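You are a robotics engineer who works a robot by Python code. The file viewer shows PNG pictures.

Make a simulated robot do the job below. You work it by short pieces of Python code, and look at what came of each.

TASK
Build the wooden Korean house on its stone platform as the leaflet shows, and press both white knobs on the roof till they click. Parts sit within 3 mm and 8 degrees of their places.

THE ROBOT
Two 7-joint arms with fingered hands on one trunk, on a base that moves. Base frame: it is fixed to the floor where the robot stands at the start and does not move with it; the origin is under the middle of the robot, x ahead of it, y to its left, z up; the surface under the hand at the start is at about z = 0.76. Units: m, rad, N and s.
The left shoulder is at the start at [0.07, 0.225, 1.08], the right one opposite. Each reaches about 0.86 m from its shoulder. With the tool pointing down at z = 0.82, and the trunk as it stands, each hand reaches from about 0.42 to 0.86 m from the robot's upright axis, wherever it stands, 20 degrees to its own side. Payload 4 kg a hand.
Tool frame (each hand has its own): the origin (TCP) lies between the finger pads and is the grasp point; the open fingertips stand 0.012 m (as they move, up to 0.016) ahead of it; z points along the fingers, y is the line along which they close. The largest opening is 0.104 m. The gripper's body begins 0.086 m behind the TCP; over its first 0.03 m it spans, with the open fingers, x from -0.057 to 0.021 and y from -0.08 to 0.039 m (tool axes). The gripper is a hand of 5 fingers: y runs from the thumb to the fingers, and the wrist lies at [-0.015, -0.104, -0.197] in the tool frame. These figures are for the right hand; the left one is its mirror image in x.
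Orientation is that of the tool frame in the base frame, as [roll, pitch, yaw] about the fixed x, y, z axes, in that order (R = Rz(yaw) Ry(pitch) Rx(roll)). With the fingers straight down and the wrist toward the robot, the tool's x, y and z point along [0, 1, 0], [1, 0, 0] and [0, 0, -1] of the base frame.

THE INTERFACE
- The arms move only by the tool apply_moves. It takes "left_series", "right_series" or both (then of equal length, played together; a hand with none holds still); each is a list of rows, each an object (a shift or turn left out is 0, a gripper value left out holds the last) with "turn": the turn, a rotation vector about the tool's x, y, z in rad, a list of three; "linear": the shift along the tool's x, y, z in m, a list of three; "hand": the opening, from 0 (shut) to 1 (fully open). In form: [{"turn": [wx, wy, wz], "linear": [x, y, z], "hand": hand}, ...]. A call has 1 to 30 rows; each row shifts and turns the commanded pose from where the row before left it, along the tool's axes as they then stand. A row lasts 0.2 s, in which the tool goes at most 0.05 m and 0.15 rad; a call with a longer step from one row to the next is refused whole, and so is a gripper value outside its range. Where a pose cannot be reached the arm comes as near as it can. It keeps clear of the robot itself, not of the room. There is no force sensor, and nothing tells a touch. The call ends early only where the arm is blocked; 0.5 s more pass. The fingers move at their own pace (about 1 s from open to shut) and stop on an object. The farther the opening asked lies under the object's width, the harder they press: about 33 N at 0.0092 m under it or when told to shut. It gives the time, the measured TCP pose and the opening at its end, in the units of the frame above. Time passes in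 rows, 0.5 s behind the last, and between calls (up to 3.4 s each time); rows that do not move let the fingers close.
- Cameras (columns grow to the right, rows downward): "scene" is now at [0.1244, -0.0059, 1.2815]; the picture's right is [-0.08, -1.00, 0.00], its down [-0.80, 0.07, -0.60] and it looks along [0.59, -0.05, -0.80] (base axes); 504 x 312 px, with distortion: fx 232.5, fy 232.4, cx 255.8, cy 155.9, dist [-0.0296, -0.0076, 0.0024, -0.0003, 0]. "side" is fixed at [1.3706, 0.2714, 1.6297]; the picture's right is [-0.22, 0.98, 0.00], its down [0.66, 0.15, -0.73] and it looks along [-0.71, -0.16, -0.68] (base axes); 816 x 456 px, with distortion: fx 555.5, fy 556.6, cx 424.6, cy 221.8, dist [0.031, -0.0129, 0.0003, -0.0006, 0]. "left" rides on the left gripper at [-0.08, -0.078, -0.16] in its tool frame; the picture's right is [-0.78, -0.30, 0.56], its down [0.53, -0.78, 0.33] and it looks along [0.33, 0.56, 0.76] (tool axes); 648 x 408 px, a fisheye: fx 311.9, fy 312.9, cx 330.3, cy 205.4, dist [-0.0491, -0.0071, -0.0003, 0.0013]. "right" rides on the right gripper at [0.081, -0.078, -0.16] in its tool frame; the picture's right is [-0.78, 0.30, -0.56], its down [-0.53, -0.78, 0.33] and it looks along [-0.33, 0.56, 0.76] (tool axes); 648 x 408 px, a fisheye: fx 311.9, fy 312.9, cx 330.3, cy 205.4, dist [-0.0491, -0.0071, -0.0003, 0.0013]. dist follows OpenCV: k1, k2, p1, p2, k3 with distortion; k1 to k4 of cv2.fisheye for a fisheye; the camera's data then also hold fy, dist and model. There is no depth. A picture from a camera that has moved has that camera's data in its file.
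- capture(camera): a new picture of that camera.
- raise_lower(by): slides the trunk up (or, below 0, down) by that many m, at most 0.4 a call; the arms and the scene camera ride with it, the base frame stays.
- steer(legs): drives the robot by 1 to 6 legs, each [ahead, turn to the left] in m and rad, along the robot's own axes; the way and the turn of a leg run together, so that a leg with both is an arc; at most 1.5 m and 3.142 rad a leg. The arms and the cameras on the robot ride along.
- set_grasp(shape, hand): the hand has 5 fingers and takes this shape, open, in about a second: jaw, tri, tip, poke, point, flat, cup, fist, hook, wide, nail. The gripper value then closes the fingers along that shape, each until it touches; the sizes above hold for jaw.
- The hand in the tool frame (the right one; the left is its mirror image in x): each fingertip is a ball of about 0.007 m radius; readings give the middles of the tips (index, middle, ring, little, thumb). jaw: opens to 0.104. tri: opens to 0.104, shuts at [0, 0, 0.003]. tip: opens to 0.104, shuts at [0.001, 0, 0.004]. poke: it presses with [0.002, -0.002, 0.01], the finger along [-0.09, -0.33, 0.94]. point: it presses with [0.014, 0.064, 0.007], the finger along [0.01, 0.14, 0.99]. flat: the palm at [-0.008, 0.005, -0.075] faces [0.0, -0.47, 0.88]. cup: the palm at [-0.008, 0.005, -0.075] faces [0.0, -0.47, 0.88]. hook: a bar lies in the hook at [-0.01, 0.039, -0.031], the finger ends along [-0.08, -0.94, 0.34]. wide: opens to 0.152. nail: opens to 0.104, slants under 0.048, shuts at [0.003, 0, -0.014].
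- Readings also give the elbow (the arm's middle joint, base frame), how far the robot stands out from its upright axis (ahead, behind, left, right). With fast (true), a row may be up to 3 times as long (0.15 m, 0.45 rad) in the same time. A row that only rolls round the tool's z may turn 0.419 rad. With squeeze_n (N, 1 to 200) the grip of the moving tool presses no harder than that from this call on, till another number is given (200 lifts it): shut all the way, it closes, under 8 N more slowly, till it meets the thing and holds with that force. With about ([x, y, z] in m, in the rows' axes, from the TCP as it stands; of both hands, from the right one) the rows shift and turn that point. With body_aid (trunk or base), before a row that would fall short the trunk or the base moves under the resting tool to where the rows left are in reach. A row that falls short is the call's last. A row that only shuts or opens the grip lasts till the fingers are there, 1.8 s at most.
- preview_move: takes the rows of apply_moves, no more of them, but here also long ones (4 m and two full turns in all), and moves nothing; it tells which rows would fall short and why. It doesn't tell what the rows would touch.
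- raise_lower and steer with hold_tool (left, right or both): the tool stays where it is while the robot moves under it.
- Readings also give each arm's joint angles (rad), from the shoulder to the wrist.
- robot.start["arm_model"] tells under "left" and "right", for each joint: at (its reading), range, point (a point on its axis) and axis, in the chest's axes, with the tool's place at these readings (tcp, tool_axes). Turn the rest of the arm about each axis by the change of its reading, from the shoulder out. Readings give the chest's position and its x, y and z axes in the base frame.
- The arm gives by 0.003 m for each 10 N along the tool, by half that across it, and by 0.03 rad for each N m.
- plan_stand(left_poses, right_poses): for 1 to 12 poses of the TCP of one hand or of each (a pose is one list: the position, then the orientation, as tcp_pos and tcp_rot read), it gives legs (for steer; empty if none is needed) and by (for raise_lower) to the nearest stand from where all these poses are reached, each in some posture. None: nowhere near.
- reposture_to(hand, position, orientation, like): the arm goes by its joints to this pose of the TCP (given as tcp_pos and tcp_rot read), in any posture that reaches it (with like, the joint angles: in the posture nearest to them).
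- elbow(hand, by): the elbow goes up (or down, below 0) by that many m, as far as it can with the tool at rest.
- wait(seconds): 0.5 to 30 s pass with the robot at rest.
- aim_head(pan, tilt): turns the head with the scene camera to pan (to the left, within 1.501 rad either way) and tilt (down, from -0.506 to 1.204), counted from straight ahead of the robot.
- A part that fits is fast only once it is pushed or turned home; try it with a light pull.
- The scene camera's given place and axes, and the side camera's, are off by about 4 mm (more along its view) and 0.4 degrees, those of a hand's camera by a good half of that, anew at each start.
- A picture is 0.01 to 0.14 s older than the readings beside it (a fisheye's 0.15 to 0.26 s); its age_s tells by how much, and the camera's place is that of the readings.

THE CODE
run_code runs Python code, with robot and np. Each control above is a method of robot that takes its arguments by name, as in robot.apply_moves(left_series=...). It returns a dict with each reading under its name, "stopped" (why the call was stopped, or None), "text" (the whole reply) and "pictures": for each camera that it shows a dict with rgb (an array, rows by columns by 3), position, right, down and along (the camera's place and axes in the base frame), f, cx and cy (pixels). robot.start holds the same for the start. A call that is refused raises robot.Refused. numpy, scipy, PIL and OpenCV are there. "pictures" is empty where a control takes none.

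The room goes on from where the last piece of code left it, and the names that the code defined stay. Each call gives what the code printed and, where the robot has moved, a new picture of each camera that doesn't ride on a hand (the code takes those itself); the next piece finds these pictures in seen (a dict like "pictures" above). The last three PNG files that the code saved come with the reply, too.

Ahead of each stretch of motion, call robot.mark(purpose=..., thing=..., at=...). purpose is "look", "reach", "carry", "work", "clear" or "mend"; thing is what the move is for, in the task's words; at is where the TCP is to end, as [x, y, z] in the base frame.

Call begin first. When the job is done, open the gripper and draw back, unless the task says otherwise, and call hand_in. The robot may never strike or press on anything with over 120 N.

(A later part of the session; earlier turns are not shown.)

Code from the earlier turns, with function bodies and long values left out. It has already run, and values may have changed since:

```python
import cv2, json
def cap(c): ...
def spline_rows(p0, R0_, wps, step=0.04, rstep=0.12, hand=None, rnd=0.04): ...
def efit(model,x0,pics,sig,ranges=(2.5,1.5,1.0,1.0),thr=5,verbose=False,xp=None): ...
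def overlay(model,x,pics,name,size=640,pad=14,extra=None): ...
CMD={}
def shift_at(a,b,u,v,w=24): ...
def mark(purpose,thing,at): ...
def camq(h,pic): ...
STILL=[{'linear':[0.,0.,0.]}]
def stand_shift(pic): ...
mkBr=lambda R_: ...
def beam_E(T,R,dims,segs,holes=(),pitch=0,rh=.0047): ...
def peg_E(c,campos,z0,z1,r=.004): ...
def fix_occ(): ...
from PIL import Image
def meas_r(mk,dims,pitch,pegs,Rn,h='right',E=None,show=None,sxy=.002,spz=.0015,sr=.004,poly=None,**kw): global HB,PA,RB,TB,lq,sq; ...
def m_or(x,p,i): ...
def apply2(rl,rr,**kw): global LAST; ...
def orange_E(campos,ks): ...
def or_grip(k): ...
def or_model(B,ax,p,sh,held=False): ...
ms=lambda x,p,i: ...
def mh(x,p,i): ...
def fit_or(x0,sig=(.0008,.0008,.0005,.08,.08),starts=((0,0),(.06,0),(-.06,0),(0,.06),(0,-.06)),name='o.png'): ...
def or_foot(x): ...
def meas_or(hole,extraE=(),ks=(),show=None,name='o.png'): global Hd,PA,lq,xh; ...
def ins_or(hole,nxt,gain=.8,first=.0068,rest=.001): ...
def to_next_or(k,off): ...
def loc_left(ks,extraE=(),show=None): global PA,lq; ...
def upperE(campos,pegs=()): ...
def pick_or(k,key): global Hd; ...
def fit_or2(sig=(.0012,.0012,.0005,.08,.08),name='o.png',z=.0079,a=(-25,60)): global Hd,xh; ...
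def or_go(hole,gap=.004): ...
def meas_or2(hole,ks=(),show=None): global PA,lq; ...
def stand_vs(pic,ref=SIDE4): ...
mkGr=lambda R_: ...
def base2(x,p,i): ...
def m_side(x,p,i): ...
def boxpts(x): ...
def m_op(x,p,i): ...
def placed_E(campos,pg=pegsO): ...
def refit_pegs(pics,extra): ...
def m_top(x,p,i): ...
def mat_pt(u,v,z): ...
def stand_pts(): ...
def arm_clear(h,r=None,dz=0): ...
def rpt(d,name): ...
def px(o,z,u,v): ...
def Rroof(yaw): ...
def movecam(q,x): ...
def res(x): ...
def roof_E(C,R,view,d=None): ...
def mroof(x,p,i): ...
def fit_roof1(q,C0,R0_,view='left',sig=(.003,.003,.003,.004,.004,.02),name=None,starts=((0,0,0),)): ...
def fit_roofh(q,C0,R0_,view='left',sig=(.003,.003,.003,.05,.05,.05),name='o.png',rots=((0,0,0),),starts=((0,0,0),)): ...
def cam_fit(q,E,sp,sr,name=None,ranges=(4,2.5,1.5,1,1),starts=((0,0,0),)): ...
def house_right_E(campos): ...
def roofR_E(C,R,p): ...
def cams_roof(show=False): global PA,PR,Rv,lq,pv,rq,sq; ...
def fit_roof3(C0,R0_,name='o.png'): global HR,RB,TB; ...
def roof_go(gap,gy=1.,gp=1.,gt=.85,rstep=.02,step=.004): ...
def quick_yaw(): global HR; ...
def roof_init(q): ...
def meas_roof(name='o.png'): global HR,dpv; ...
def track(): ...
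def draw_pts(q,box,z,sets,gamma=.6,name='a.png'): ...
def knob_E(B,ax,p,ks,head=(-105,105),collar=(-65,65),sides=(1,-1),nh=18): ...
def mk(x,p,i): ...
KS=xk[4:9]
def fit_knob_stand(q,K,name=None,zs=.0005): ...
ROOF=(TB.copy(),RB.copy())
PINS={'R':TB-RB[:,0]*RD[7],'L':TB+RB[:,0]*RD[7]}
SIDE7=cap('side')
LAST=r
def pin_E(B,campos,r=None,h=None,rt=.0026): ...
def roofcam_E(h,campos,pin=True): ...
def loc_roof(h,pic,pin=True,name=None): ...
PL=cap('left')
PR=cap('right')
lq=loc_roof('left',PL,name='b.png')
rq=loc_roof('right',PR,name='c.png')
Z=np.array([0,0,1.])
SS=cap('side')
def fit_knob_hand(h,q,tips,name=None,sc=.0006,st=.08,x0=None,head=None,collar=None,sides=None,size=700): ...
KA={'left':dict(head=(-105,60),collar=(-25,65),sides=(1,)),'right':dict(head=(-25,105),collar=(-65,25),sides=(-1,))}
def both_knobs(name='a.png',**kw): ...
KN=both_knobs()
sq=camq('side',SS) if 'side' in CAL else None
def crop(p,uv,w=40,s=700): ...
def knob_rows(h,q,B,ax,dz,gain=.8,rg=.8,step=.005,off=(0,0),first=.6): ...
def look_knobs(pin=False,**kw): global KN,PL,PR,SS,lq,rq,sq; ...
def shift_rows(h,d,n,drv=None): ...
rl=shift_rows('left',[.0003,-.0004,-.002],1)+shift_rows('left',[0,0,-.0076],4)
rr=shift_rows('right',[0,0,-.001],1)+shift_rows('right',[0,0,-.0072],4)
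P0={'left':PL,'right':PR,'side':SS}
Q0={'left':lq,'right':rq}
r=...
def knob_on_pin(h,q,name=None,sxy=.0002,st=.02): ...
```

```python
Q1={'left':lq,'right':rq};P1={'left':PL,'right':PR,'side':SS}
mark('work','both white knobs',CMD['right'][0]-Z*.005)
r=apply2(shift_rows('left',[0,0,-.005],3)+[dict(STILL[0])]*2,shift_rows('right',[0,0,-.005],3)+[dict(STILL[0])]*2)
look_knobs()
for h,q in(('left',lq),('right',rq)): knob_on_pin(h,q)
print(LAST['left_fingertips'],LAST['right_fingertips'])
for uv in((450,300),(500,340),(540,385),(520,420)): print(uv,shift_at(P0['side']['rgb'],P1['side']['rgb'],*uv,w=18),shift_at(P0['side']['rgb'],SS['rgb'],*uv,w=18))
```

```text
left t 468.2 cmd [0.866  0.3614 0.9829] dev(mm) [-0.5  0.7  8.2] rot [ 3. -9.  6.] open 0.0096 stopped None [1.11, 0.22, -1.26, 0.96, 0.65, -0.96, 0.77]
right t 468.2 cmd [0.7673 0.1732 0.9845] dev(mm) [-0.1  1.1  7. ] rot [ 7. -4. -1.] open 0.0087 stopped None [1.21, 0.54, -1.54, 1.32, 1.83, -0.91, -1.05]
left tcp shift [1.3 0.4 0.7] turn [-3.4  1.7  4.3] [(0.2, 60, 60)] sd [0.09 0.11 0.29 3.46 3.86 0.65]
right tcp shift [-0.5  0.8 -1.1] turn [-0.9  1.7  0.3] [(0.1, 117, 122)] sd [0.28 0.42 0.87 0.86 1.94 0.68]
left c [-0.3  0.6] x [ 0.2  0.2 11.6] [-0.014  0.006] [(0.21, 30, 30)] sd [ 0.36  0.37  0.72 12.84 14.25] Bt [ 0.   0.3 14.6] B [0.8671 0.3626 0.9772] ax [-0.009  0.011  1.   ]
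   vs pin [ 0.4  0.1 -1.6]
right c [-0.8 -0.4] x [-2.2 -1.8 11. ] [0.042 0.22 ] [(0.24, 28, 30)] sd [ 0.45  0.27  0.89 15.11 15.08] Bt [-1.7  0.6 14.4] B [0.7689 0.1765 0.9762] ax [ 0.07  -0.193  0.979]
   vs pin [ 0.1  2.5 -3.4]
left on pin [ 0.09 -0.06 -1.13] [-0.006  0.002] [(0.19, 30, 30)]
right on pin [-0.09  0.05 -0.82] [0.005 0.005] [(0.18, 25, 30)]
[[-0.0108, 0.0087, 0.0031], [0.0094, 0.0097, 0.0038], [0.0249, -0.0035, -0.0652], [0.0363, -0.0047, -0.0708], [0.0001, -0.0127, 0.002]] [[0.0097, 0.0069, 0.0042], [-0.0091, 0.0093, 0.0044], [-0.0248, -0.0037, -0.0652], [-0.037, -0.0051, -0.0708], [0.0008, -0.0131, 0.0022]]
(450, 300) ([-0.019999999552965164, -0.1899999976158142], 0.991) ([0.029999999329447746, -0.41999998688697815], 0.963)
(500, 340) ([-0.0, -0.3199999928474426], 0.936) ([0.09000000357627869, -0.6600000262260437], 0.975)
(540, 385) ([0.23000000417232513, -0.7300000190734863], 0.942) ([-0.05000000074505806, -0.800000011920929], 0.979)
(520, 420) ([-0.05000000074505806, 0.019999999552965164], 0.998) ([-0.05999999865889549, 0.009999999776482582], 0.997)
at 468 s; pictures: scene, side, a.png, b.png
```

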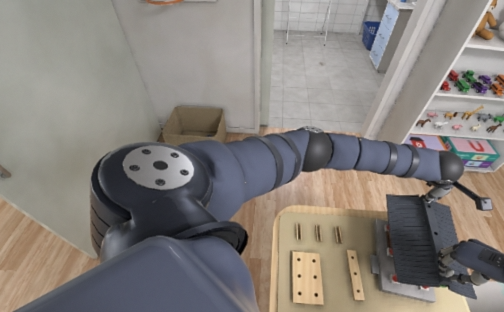

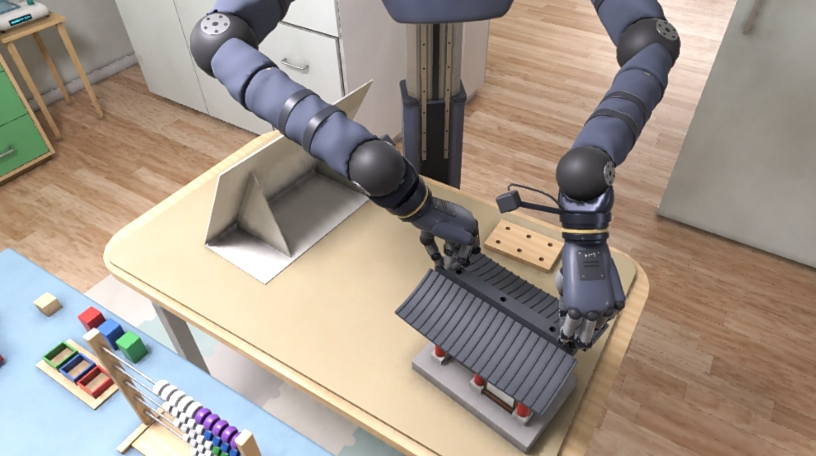

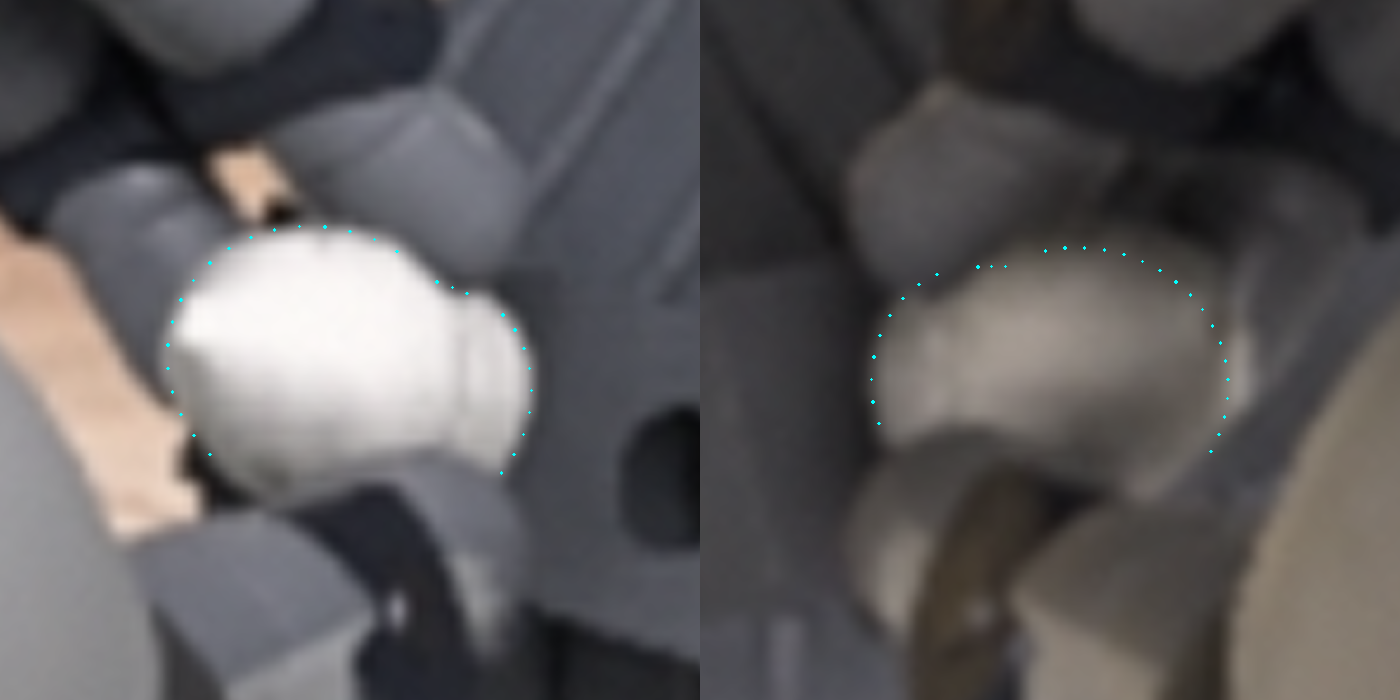

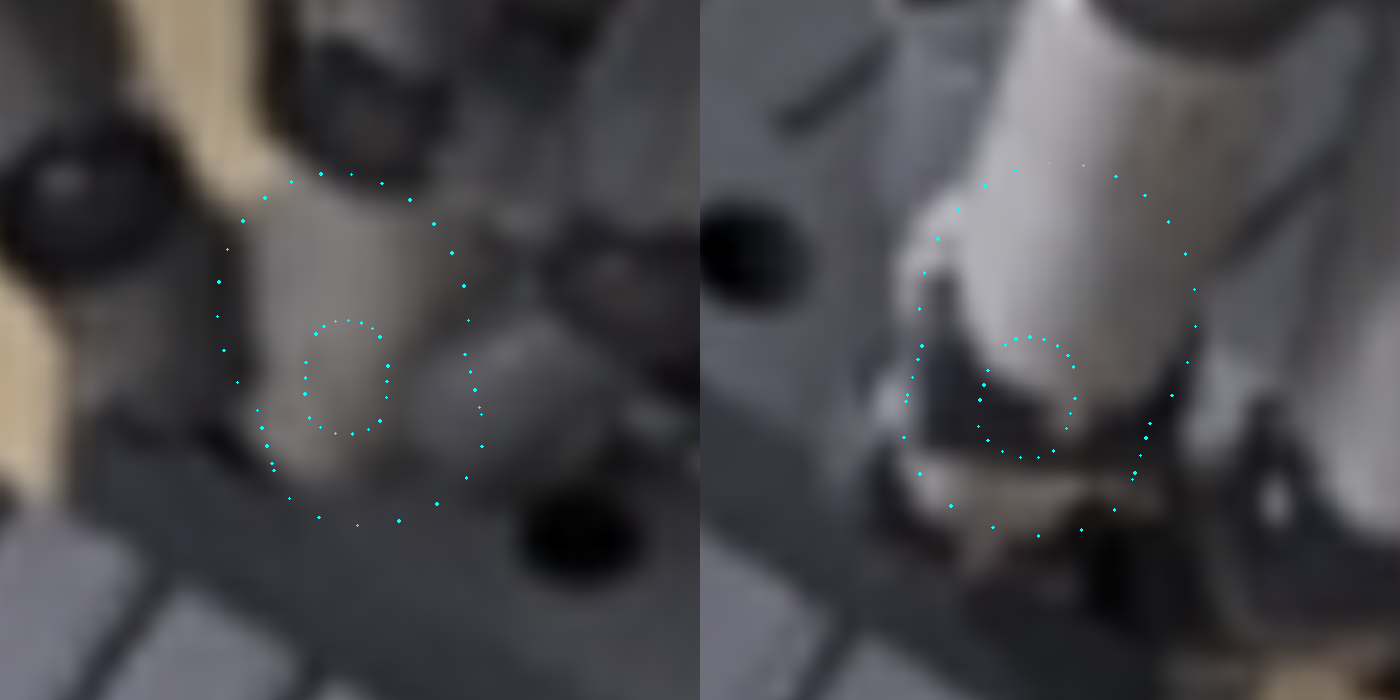

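```python
Q2={'left':lq,'right':rq};P2={'left':PL,'right':PR,'side':SS}
mark('work','both white knobs',CMD['right'][0]+Z*.0125)
r=apply2(shift_rows('left',[0,0,.009],3)+shift_rows('left',[0,0,.0035],3)+[dict(STILL[0])]*2,shift_rows('right',[0,0,.009],3)+shift_rows('right',[0,0,.0035],3)+[dict(STILL[0])]*2)
look_knobs()
for h,q in(('left',lq),('right',rq)): knob_on_pin(h,q)
print(LAST['left_fingertips'],LAST['right_fingertips'])
for uv in((425,305),(450,320),(500,340),(540,385),(520,420)): print(uv,shift_at(P0['side']['rgb'],SS['rgb'],*uv,w=18))
```

```text
left t 470.0 cmd [0.866  0.3614 0.9954] dev(mm) [1.8 1.7 0.5] rot [ 5. -1.  4.] open 0.0091 stopped None [1.11, 0.22, -1.26, 0.97, 0.65, -0.98, 0.77]
right t 470.0 cmd [0.7673 0.1732 0.997 ] dev(mm) [ 0.2  1.  -0.7] rot [2. 0. 3.] open 0.0082 stopped None [1.22, 0.55, -1.54, 1.34, 1.83, -0.92, -1.04]
left tcp shift [-0.7 -0.8 -3.6] turn [-3.1  1.6  9.8] [(0.12, 58, 60)] sd [0.1  0.12 0.29 3.5  3.86 0.65]
right tcp shift [-1.8 -0.1 -2.7] turn [ 7.3 -0.8  2.2] [(0.19, 115, 122)] sd [0.31 0.42 0.9  0.96 2.03 0.69]
left c [-0.7  0. ] x [-0.1 -0.4 10.9] [0.007 0.041] [(0.18, 28, 30)] sd [ 0.36  0.36  0.76 12.64 13.92] Bt [-0.   0.1 14.1] B [0.8671 0.3622 0.9782] ax [-0.03  -0.018  0.999]
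   vs pin [ 0.3 -0.3 -0.7]
right c [-1.5 -0.7] x [-2.4 -1.8 13.1] [0.036 0.198] [(0.24, 28, 30)] sd [ 0.44  0.29  0.85 14.81 15.83] Bt [-1.9  0.7 15.9] B [0.768  0.1759 0.9779] ax [ 0.058 -0.18   0.982]
   vs pin [-0.7  1.9 -1.7]
left on pin [ 0.22 -0.12 -1.07] [-0.01  -0.007] [(0.22, 28, 30)]
right on pin [-0.18  0.01 -0.24] [-0.007  0.036] [(0.28, 23, 30)]
[[-0.0091, 0.0096, 0.0033], [0.0082, 0.0091, 0.0042], [0.0249, -0.0035, -0.0652], [0.0363, -0.0047, -0.0708], [0.0001, -0.0127, 0.002]] [[0.0091, 0.0079, 0.0037], [-0.009, 0.0107, 0.0035], [-0.0248, -0.0037, -0.0652], [-0.037, -0.0051, -0.0708], [0.0012, -0.014, 0.0019]]
(425, 305) ([0.27000001072883606, -1.6100000143051147], 0.956)
(450, 320) ([0.009999999776482582, -1.3200000524520874], 0.926)
(500, 340) ([0.03999999910593033, -1.0700000524520874], 0.974)
(540, 385) ([-0.09000000357627869, -0.8600000143051147], 0.969)
(520, 420) ([-0.009999999776482582, -0.07000000029802322], 0.997)
at 470 s; pictures: scene, side, a.png, b.png
```

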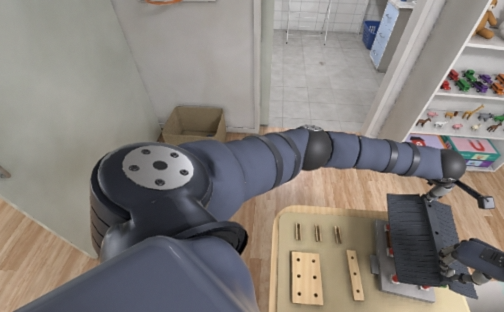

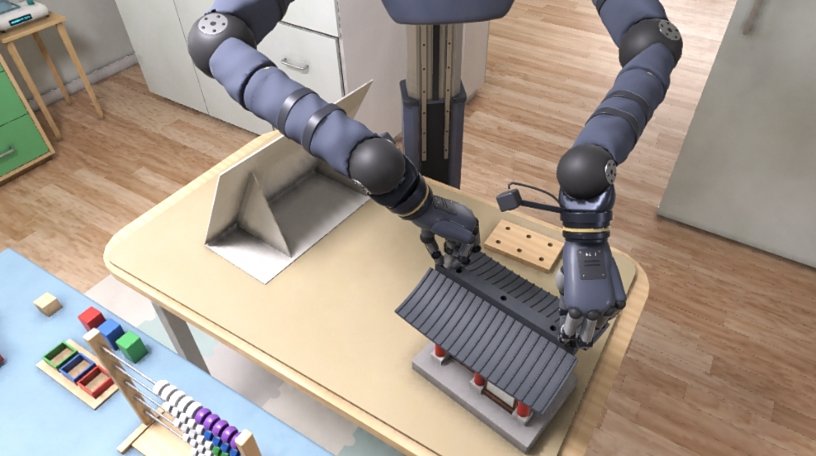

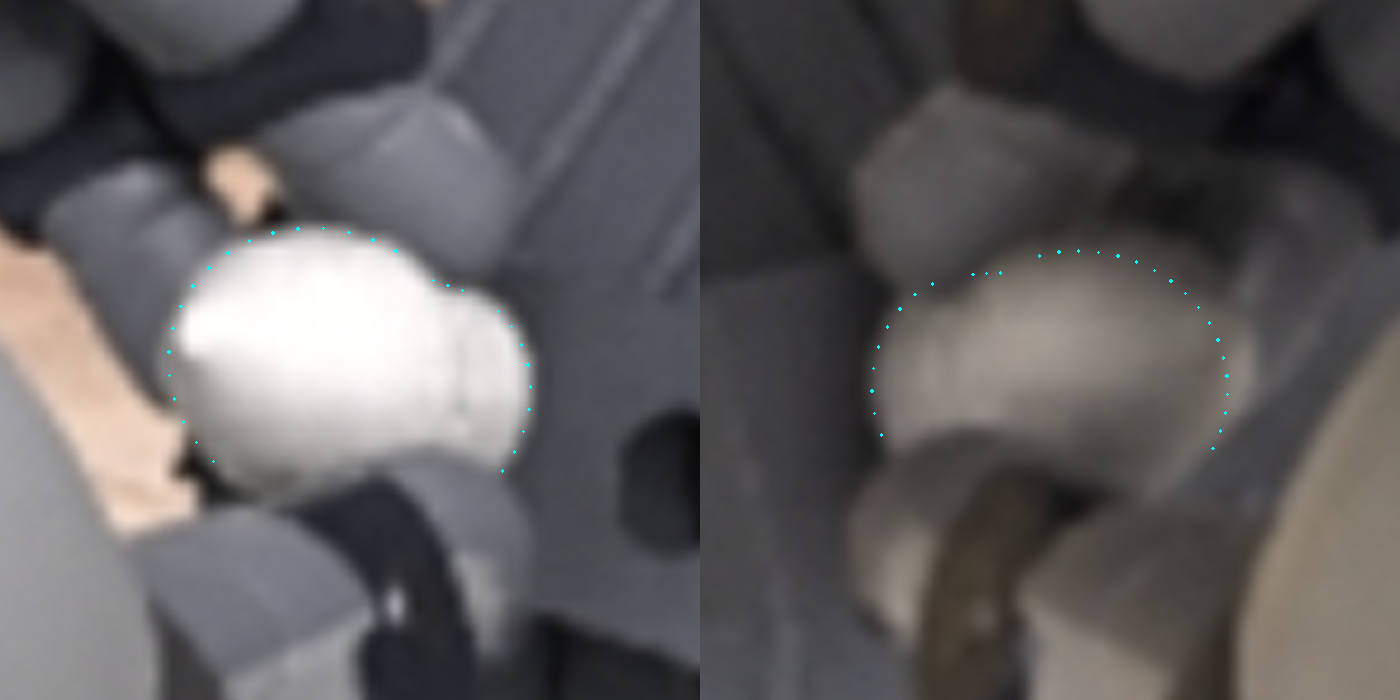

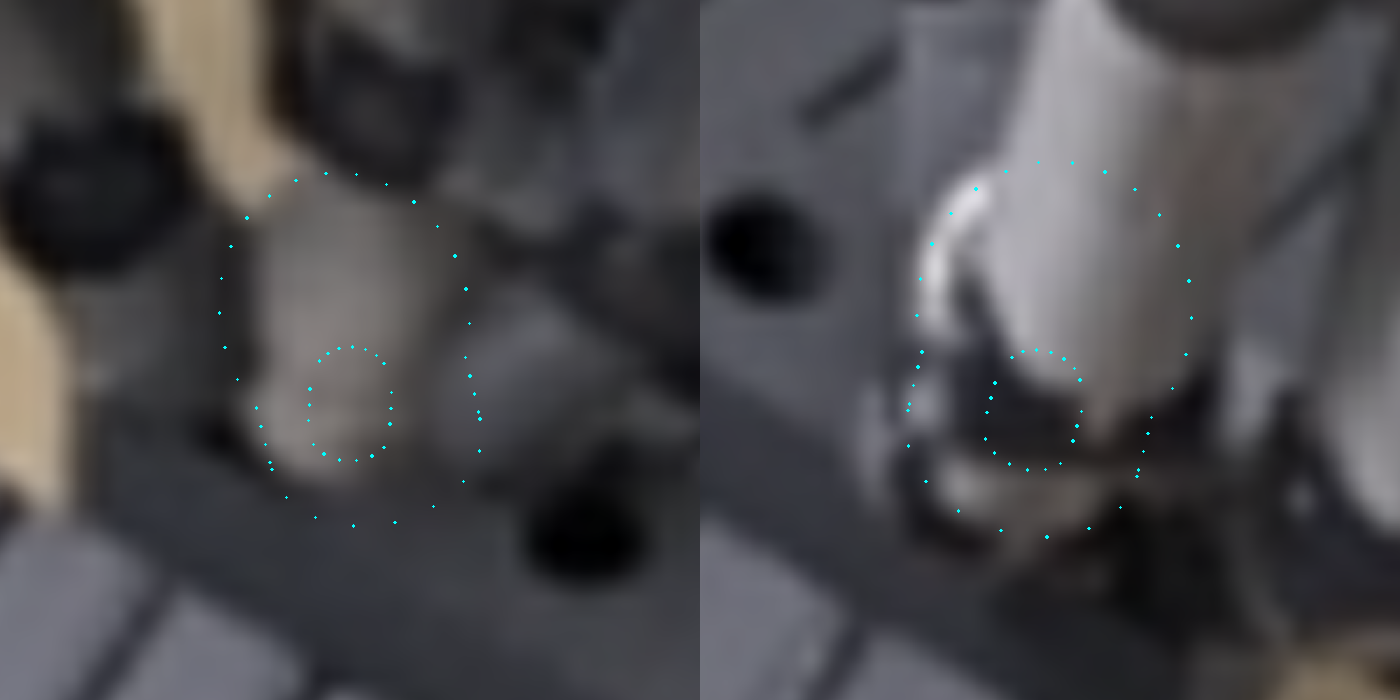

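```python
Q3={'left':lq,'right':rq};P3={'left':PL,'right':PR,'side':SS}
for nm,uv,w in(('knob',(316,259),14),('ridge end',(262,275),14),('roof corner',(214,181),10),('tiles far',(250,215),16),('tiles near',(285,345),16),('tray',(175,100),20),('platform',(225,300),14)):
    print(nm,[shift_at(P2['right']['rgb'],P['right']['rgb'],*uv,w=w) for P in(P0,P1,P3)])
for nm,uv,w in(('knob',(338,262),14),('hole',(405,268),14),('hole2',(520,300),14),('shelf',(290,130),20)):
    print(nm,[shift_at(P2['left']['rgb'],P['left']['rgb'],*uv,w=w) for P in(P0,P1,P3)])
def roofonly(h,pic):
    q=dict(camq(h,pic));return q
ims=[np.clip(crop(P['right'],(290,262),120,640).astype(float)*1.7,0,255).astype(np.uint8) for P in(P0,P2,P3)]
Image.fromarray(np.hstack(ims)).save('a.png')
ims=[crop(P['side'],(500,330),240,640) for P in(P0,P2,P3)]
Image.fromarray(np.hstack(ims)).save('b.png')
for P in(P0,P2,P3): fit_roofh(camq('side',P['side']),*ROOF,view='side',name=None)
```

```text
knob [([-1.5800000429153442, 0.14000000059604645], 0.946), ([-1.0299999713897705, 0.6700000166893005], 0.989), ([-0.3100000023841858, -0.14000000059604645], 0.989)]
ridge end [([-0.3799999952316284, 1.1799999475479126], 0.882), ([-0.12999999523162842, 0.4000000059604645], 0.923), ([-0.05999999865889549, 0.5799999833106995], 0.989)]
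roof corner [([-1.9199999570846558, 1.6699999570846558], 0.982), ([-0.800000011920929, 1.0700000524520874], 0.986), ([-4.710000038146973, 2.299999952316284], 0.888)]
tiles far [([-1.7400000095367432, 2.640000104904175], 0.975), ([-0.12999999523162842, 2.4200000762939453], 0.883), ([0.5899999737739563, 1.2200000286102295], 0.971)]
tiles near [None, None, None]
tray [([0.27000001072883606, 1.7200000286102295], 0.974), ([0.18000000715255737, 0.9100000262260437], 0.984), ([0.23000000417232513, 2.0], 0.983)]
platform [([-0.10000000149011612, -0.44999998807907104], 0.882), ([-0.1599999964237213, -0.6399999856948853], 0.931), ([-0.8100000023841858, -2.7200000286102295], 0.893)]
knob [([0.6299999952316284, 1.2999999523162842], 0.983), ([0.2800000011920929, 0.6800000071525574], 0.982), ([0.3100000023841858, 0.6600000262260437], 0.977)]
hole [([0.23000000417232513, 1.090000033378601], 0.839), ([0.5, 0.03999999910593033], 0.694), ([-0.11999999731779099, 0.5899999737739563], 0.956)]
hole2 [([-0.9900000095367432, 0.009999999776482582], 0.998), ([-0.05000000074505806, 0.3199999928474426], 0.986), ([-0.5299999713897705, 1.0], 0.996)]
shelf [([-0.30000001192092896, -0.8500000238418579], 0.965), ([0.9700000286102295, -0.029999999329447746], 0.983), ([-1.0399999618530273, -1.090000033378601], 0.98)]
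roof fit [-0.1  0.1  0.3] [ 1.03 -0.38  0.02] [(0.15, 56, 68)] sd [ 1.8  0.2  2.2 11.2 18.7  7.2]
roof fit [-0.4 -0.1 -0.2] [-0.5  -0.1  -0.26] [(0.12, 61, 68)] sd [ 1.8  0.2  2.2 10.3 16.9  7.1]
roof fit [-1.2  0.2  1.4] [0.61 0.69 0.36] [(0.16, 59, 68)] sd [ 1.8  0.2  2.2 10.9 18.1  7.4]
at 470 s; pictures: a.png, b.png
```

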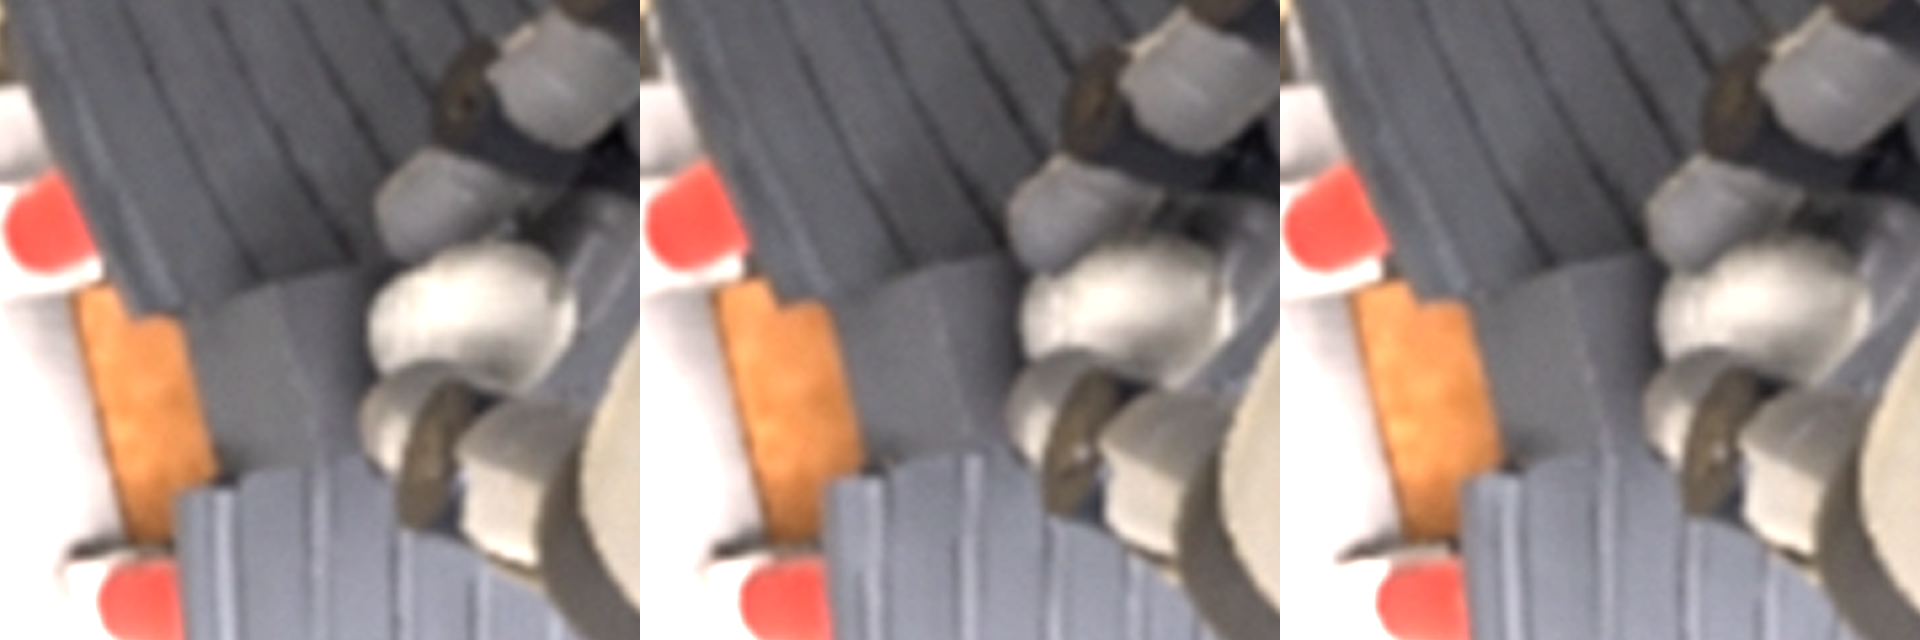

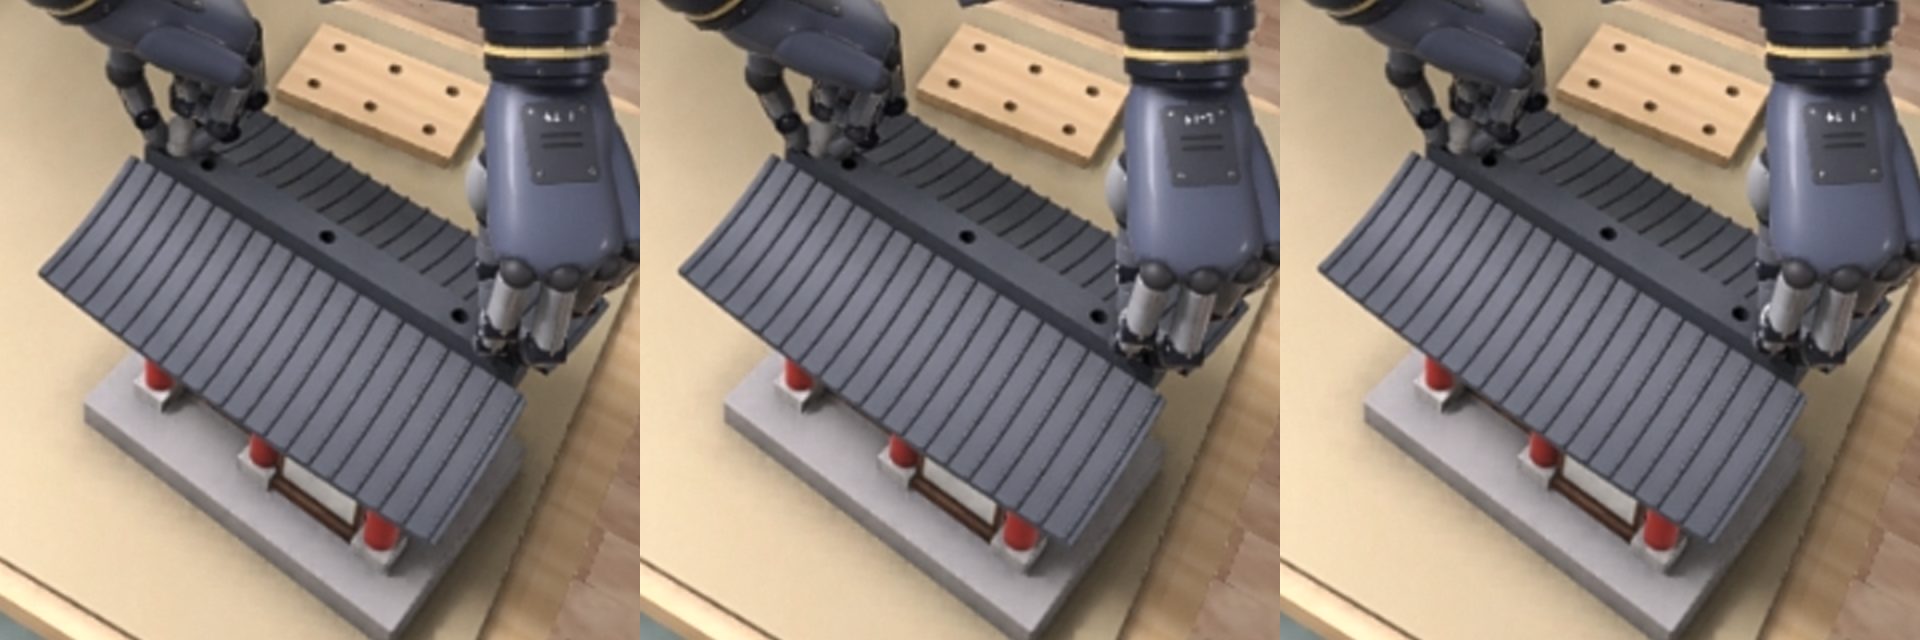

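```python
mark('work','both white knobs',CMD['right'][0]-Z*.006)
r=apply2(shift_rows('left',[0,0,-.005],3)+[dict(STILL[0])],shift_rows('right',[0,0,-.006],3)+[dict(STILL[0])])
look_knobs()
for h,q in(('left',lq),('right',rq)): knob_on_pin(h,q)
for uv in((425,305),(450,320),(500,340),(540,385),(520,420)): print(uv,shift_at(P0['side']['rgb'],SS['rgb'],*uv,w=18))
fit_roofh(sq,*ROOF,view='side',name=None)
import os
for f in('a.png','b.png'): os.remove(f)
```

```text
left t 471.1 cmd [0.866  0.3614 0.9904] dev(mm) [ 1.5 -0.1  2.1] rot [ 6. -2.  4.] open 0.0090 stopped None [1.11, 0.22, -1.26, 0.96, 0.65, -0.97, 0.77]
right t 471.1 cmd [0.7673 0.1732 0.991 ] dev(mm) [ 1.  -0.5  2.3] rot [ 2. -3.  2.] open 0.0082 stopped None [1.21, 0.55, -1.54, 1.33, 1.82, -0.91, -1.04]
left tcp shift [-0.5  1.1 -0.5] turn [-3.6  2.   5.1] [(0.2, 59, 60)] sd [0.1  0.11 0.29 3.51 3.87 0.66]
right tcp shift [-2.   2.3 -1.7] turn [-1.7 -1.4  0.5] [(0.1, 119, 122)] sd [0.26 0.43 0.88 0.86 1.89 0.68]
left c [-0.7  0. ] x [-0.2 -0.4 10.6] [-0.009  0.036] [(0.23, 30, 30)] sd [ 0.37  0.36  0.76 13.24 14.47] Bt [-0.3  0.  13.8] B [0.867  0.3621 0.9782] ax [-0.03  -0.002  1.   ]
   vs pin [ 0.3 -0.4 -0.7]
right c [-0.3 -1.1] x [-1.5 -2.   9.2] [0.086 0.058] [(0.2, 27, 30)] sd [ 0.42  0.34  0.78 14.1  18.15] Bt [-0.7 -1.4 12.3] B [0.7681 0.174  0.9794] ax [ 0.052 -0.027  0.998]
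   vs pin [-0.6  0.1 -0.2]
left on pin [ 0.17 -0.15 -1.11] [-0.008  0.008] [(0.24, 29, 30)]
right on pin [ 0.12 -0.07 -0.76] [0.015 0.002] [(0.21, 25, 30)]
(425, 305) ([-0.009999999776482582, -0.10000000149011612], 0.989)
(450, 320) ([-0.029999999329447746, -0.10000000149011612], 0.981)
(500, 340) ([-0.03999999910593033, -0.10999999940395355], 0.979)
(540, 385) ([-0.15000000596046448, -0.11999999731779099], 0.961)
(520, 420) ([-0.05999999865889549, 0.03999999910593033], 0.997)
roof fit [-0.2 -0.1 -0.6] [ 0.21 -0.02 -0.14] [(0.13, 58, 68)] sd [ 1.8  0.2  2.2 10.9 17.9  7.2]
at 471 s; pictures: scene, side
```

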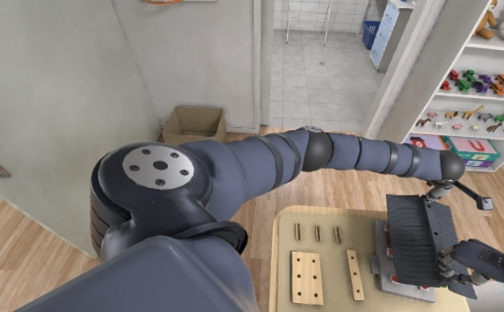

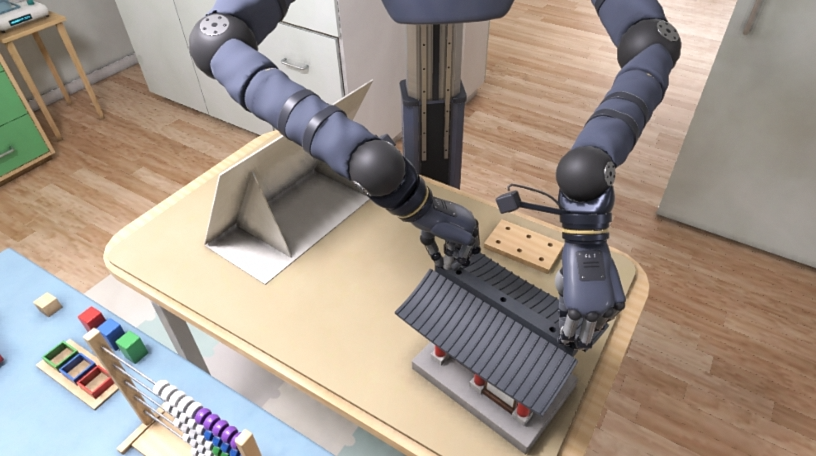

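```python
def leave(h,d):
    p0,R0=CMD[h];rows=[]
    for dz,o in((.001,.22),(.002,.34),(.002,.36),(.006,.36),(.012,.4),(.018,.55)):
        rows.append({'linear':[float(v) for v in R0.T@(Z*dz)],'hand':o})
    p1=p0+Z*.041;d=np.array(d)
    rows+=spline_rows(p1,R0,[(p1+Z*.03+.1*d*[1,1,0],R0),(p0+d,R0)],step=.028,rnd=.02,hand=1.)
    return rows,p0+d
rl,el=leave('left',[-.07,.03,.12]);rr,er=leave('right',[-.05,-.03,.12])
n=max(len(rl),len(rr));rl+=[dict(STILL[0])]*(n-len(rl)+1);rr+=[dict(STILL[0])]*(n-len(rr)+1)
t=robot.preview_move(left_series=rl,right_series=rr)['text'];print(len(rl),t[:300]);assert 'every row is in reach' in t
mark('clear','both white knobs',er)
r=apply2(rl,rr,squeeze_n=200) if False else apply2(rl,rr)
print(arm_clear('right'))
PL=cap('left');PR=cap('right');SS=cap('side');sq=camq('side',SS)
Image.fromarray(np.hstack([PL['rgb'],PR['rgb']])).resize((1944,612),Image.LANCZOS).save('a.png')
Image.fromarray(crop(SS,(505,335),250,1000)).save('b.png')
```

```text
12 every row is in reach
left fingertips at the last pose, as now bent (base frame): [[0.812, 0.387, 1.108], [0.806, 0.404, 1.107], [0.79, 0.415, 1.177], [0.786, 0.427, 1.183], [0.787, 0.389, 1.109]]
right fingertips at the last pose, as now bent (base frame): [[0.711, 0.15, 1.107], [0.727, 0.158, 1.10
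left t 474.1 cmd [0.796  0.3914 1.1104] dev(mm) [-1.3 -2.2  1.3] rot [5. 1. 5.] open 0.0977 stopped None [1.2, 0.52, -1.19, 1.51, 0.76, -1.29, 0.85]
right t 474.1 cmd [0.7173 0.1432 1.111 ] dev(mm) [ 0.   1.6 -0.9] rot [-0.  0.  2.] open 0.0981 stopped None [1.4, 0.74, -1.52, 1.74, 1.8, -1.0, -0.74]
Traceback (most recent call last):
  File "code276", line 13, in <module>
    print(arm_clear('right'))
          ~~~~~~~~~^^^^^^^^^
  File "code228", line 8, in arm_clear
    r=r or LAST;cp,cR=chest_of(r);p_,R_,P=fk(h,r[h+'_joint angles'],True);P=cp+P@cR.T+Z*dz;p_=cp+cR@p_+Z*dz;R_=cR@R_;S_=stand_pts();sx=1 if h=='right' else -1
                                                                                                                        ~~~~~~~~~^^
  File "code228", line 6, in stand_pts
    a,b,f=SC['far top'],SC['near top'],SC['far foot'];o=[a+(b-a)*s+(f-a)*t for s in np.linspace(0,1,22) for t in np.linspace(0,1,12)];return np.array(o)
          ~~^^^^^^^^^^^
KeyError: 'far top'
at 474 s; pictures: scene, side
```

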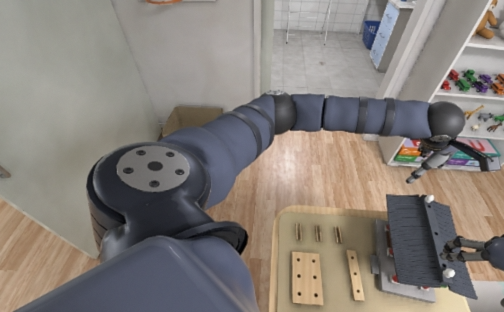

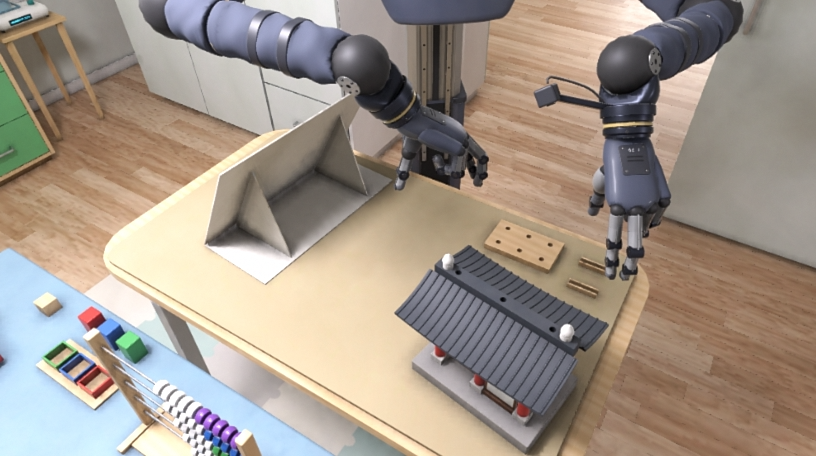

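```python
PL=cap('left');PR=cap('right');SS=cap('side');sq=camq('side',SS)
Image.fromarray(np.hstack([PL['rgb'],PR['rgb']])).resize((1944,612),Image.LANCZOS).save('a.png')
Image.fromarray(np.hstack([crop(SIDE7 if isinstance(SIDE7,dict) else {'rgb':SIDE7},(505,335),250,900),crop(SS,(505,335),250,900)])).save('b.png')
s7=SIDE7['rgb'] if isinstance(SIDE7,dict) else SIDE7
for uv in((425,305),(450,320),(502,299),(500,340),(540,385),(590,325),(520,420),(440,355)): print(uv,shift_at(s7,SS['rgb'],*uv,w=16))
fit_roofh(sq,*ROOF,view='side',name=None)
ims=[]
for k in 'RL':
    pin=PINS[k];m=lambda x,pp,i: knob_E(pin+x[:3],Z,pp,KS)
    x=efit(m,[0,0,-.001],[sq],[.0003,.0003,.004],ranges=(2,1.5,1,1),thr=4,xp=np.zeros(3));print(k,(x*1000).round(2),efit.rms)
    ims.append(overlay(m,x,[sq],None,size=600,pad=10))
M=Image.new('RGB',(1200,600));M.paste(ims[0],(0,0));M.paste(ims[1],(600,0));M.save('c.png')
try: print(stand_vs(SS))
except Exception as e: print('stand_vs',e)
```

```text
(425, 305) ([-0.10999999940395355, -0.14000000059604645], 0.968)
(450, 320) ([-0.07000000029802322, -0.17000000178813934], 0.966)
(502, 299) ([-0.33000001311302185, -0.029999999329447746], 0.942)
(500, 340) ([-0.10999999940395355, -0.20000000298023224], 0.955)
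(540, 385) ([-0.11999999731779099, -0.0], 0.964)
(590, 325) ([-0.23000000417232513, -0.3799999952316284], 0.919)
(520, 420) ([-0.009999999776482582, -0.019999999552965164], 0.999)
(440, 355) ([-0.10999999940395355, 0.05999999865889549], 0.993)
roof fit [ 0.8 -0.2  0.4] [-0.16 -0.4  -0.19] [(0.1, 61, 68)] sd [ 1.7  0.1  2.1  9.  14.8  6.2]
R [ 0.05 -0.11 -1.47] [(0.2, 33, 33)]
L [-0.05 -0.42 -0.68] [(0.1, 32, 33)]
stand px shift vs ref [([-1.2200000286102295, 1.940000057220459], 0.86), ([-0.30000001192092896, 0.9200000166893005], 0.969), None, ([1.6699999570846558, 1.440000057220459], 0.577)]
None
at 477 s; pictures: a.png, b.png, c.png
```

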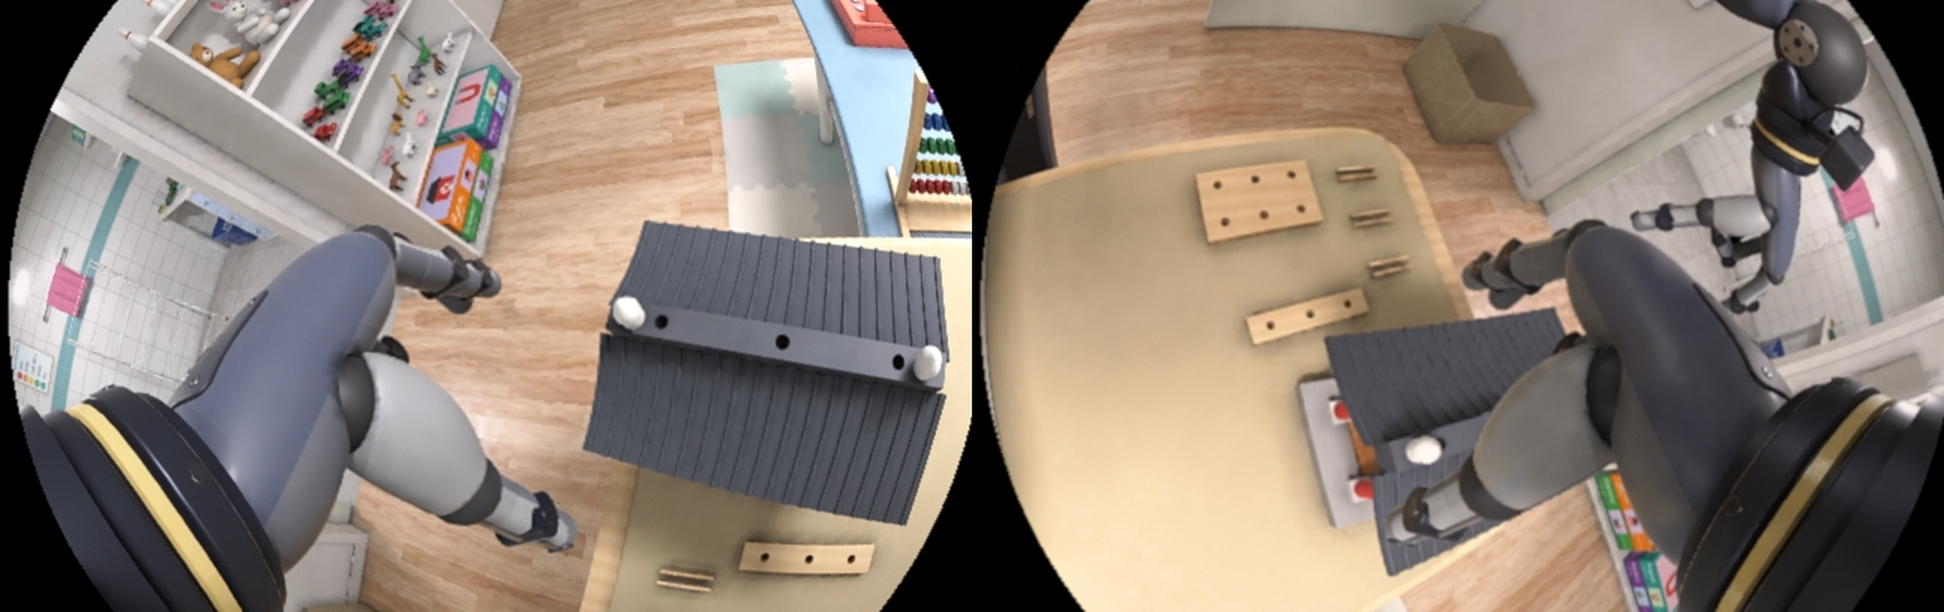

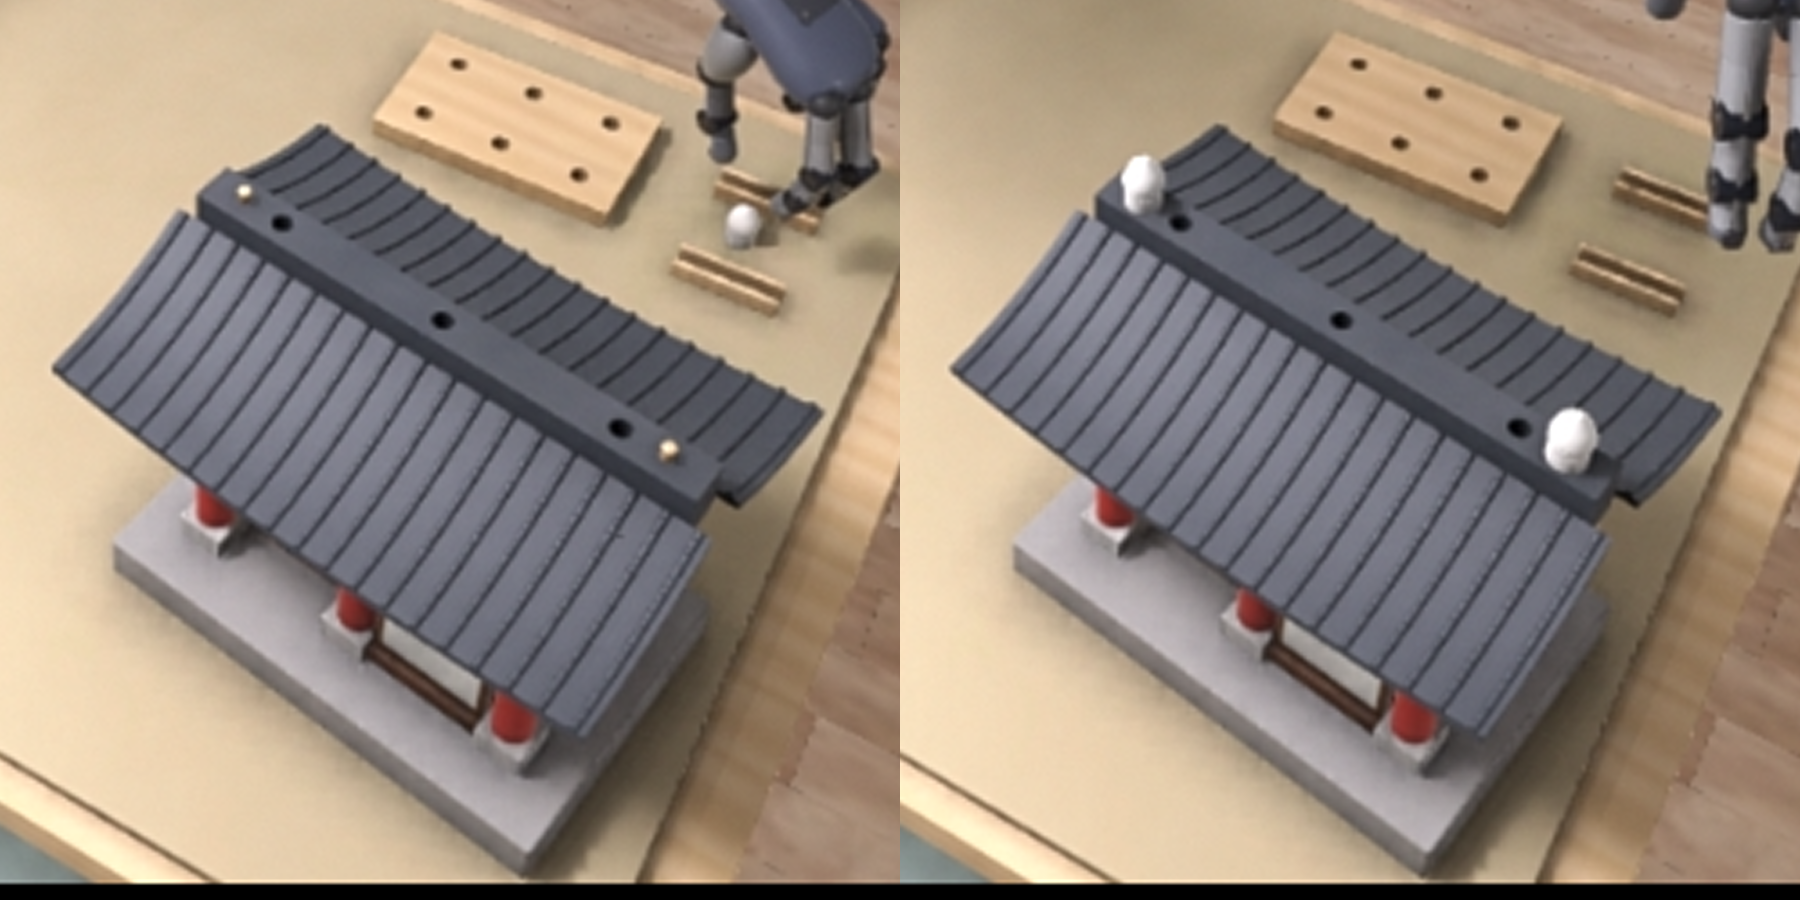

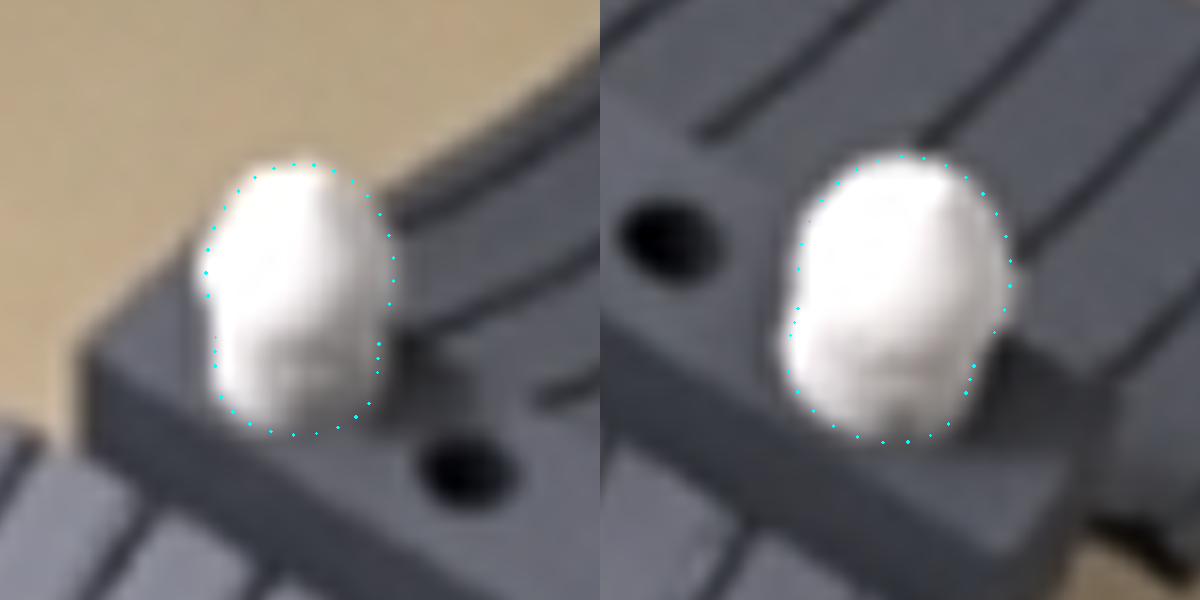

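```python
S0=robot.start['pictures']['side']
Image.fromarray(np.vstack([cv2.resize(S0['rgb'][60:456,80:680],None,fx=2,fy=2,interpolation=cv2.INTER_CUBIC),cv2.resize(SS['rgb'][60:456,80:680],None,fx=2,fy=2,interpolation=cv2.INTER_CUBIC)])).save('a.png')
for f in('b.png','c.png'): os.remove(f)
```

```text
at 477 s; pictures: a.png
```

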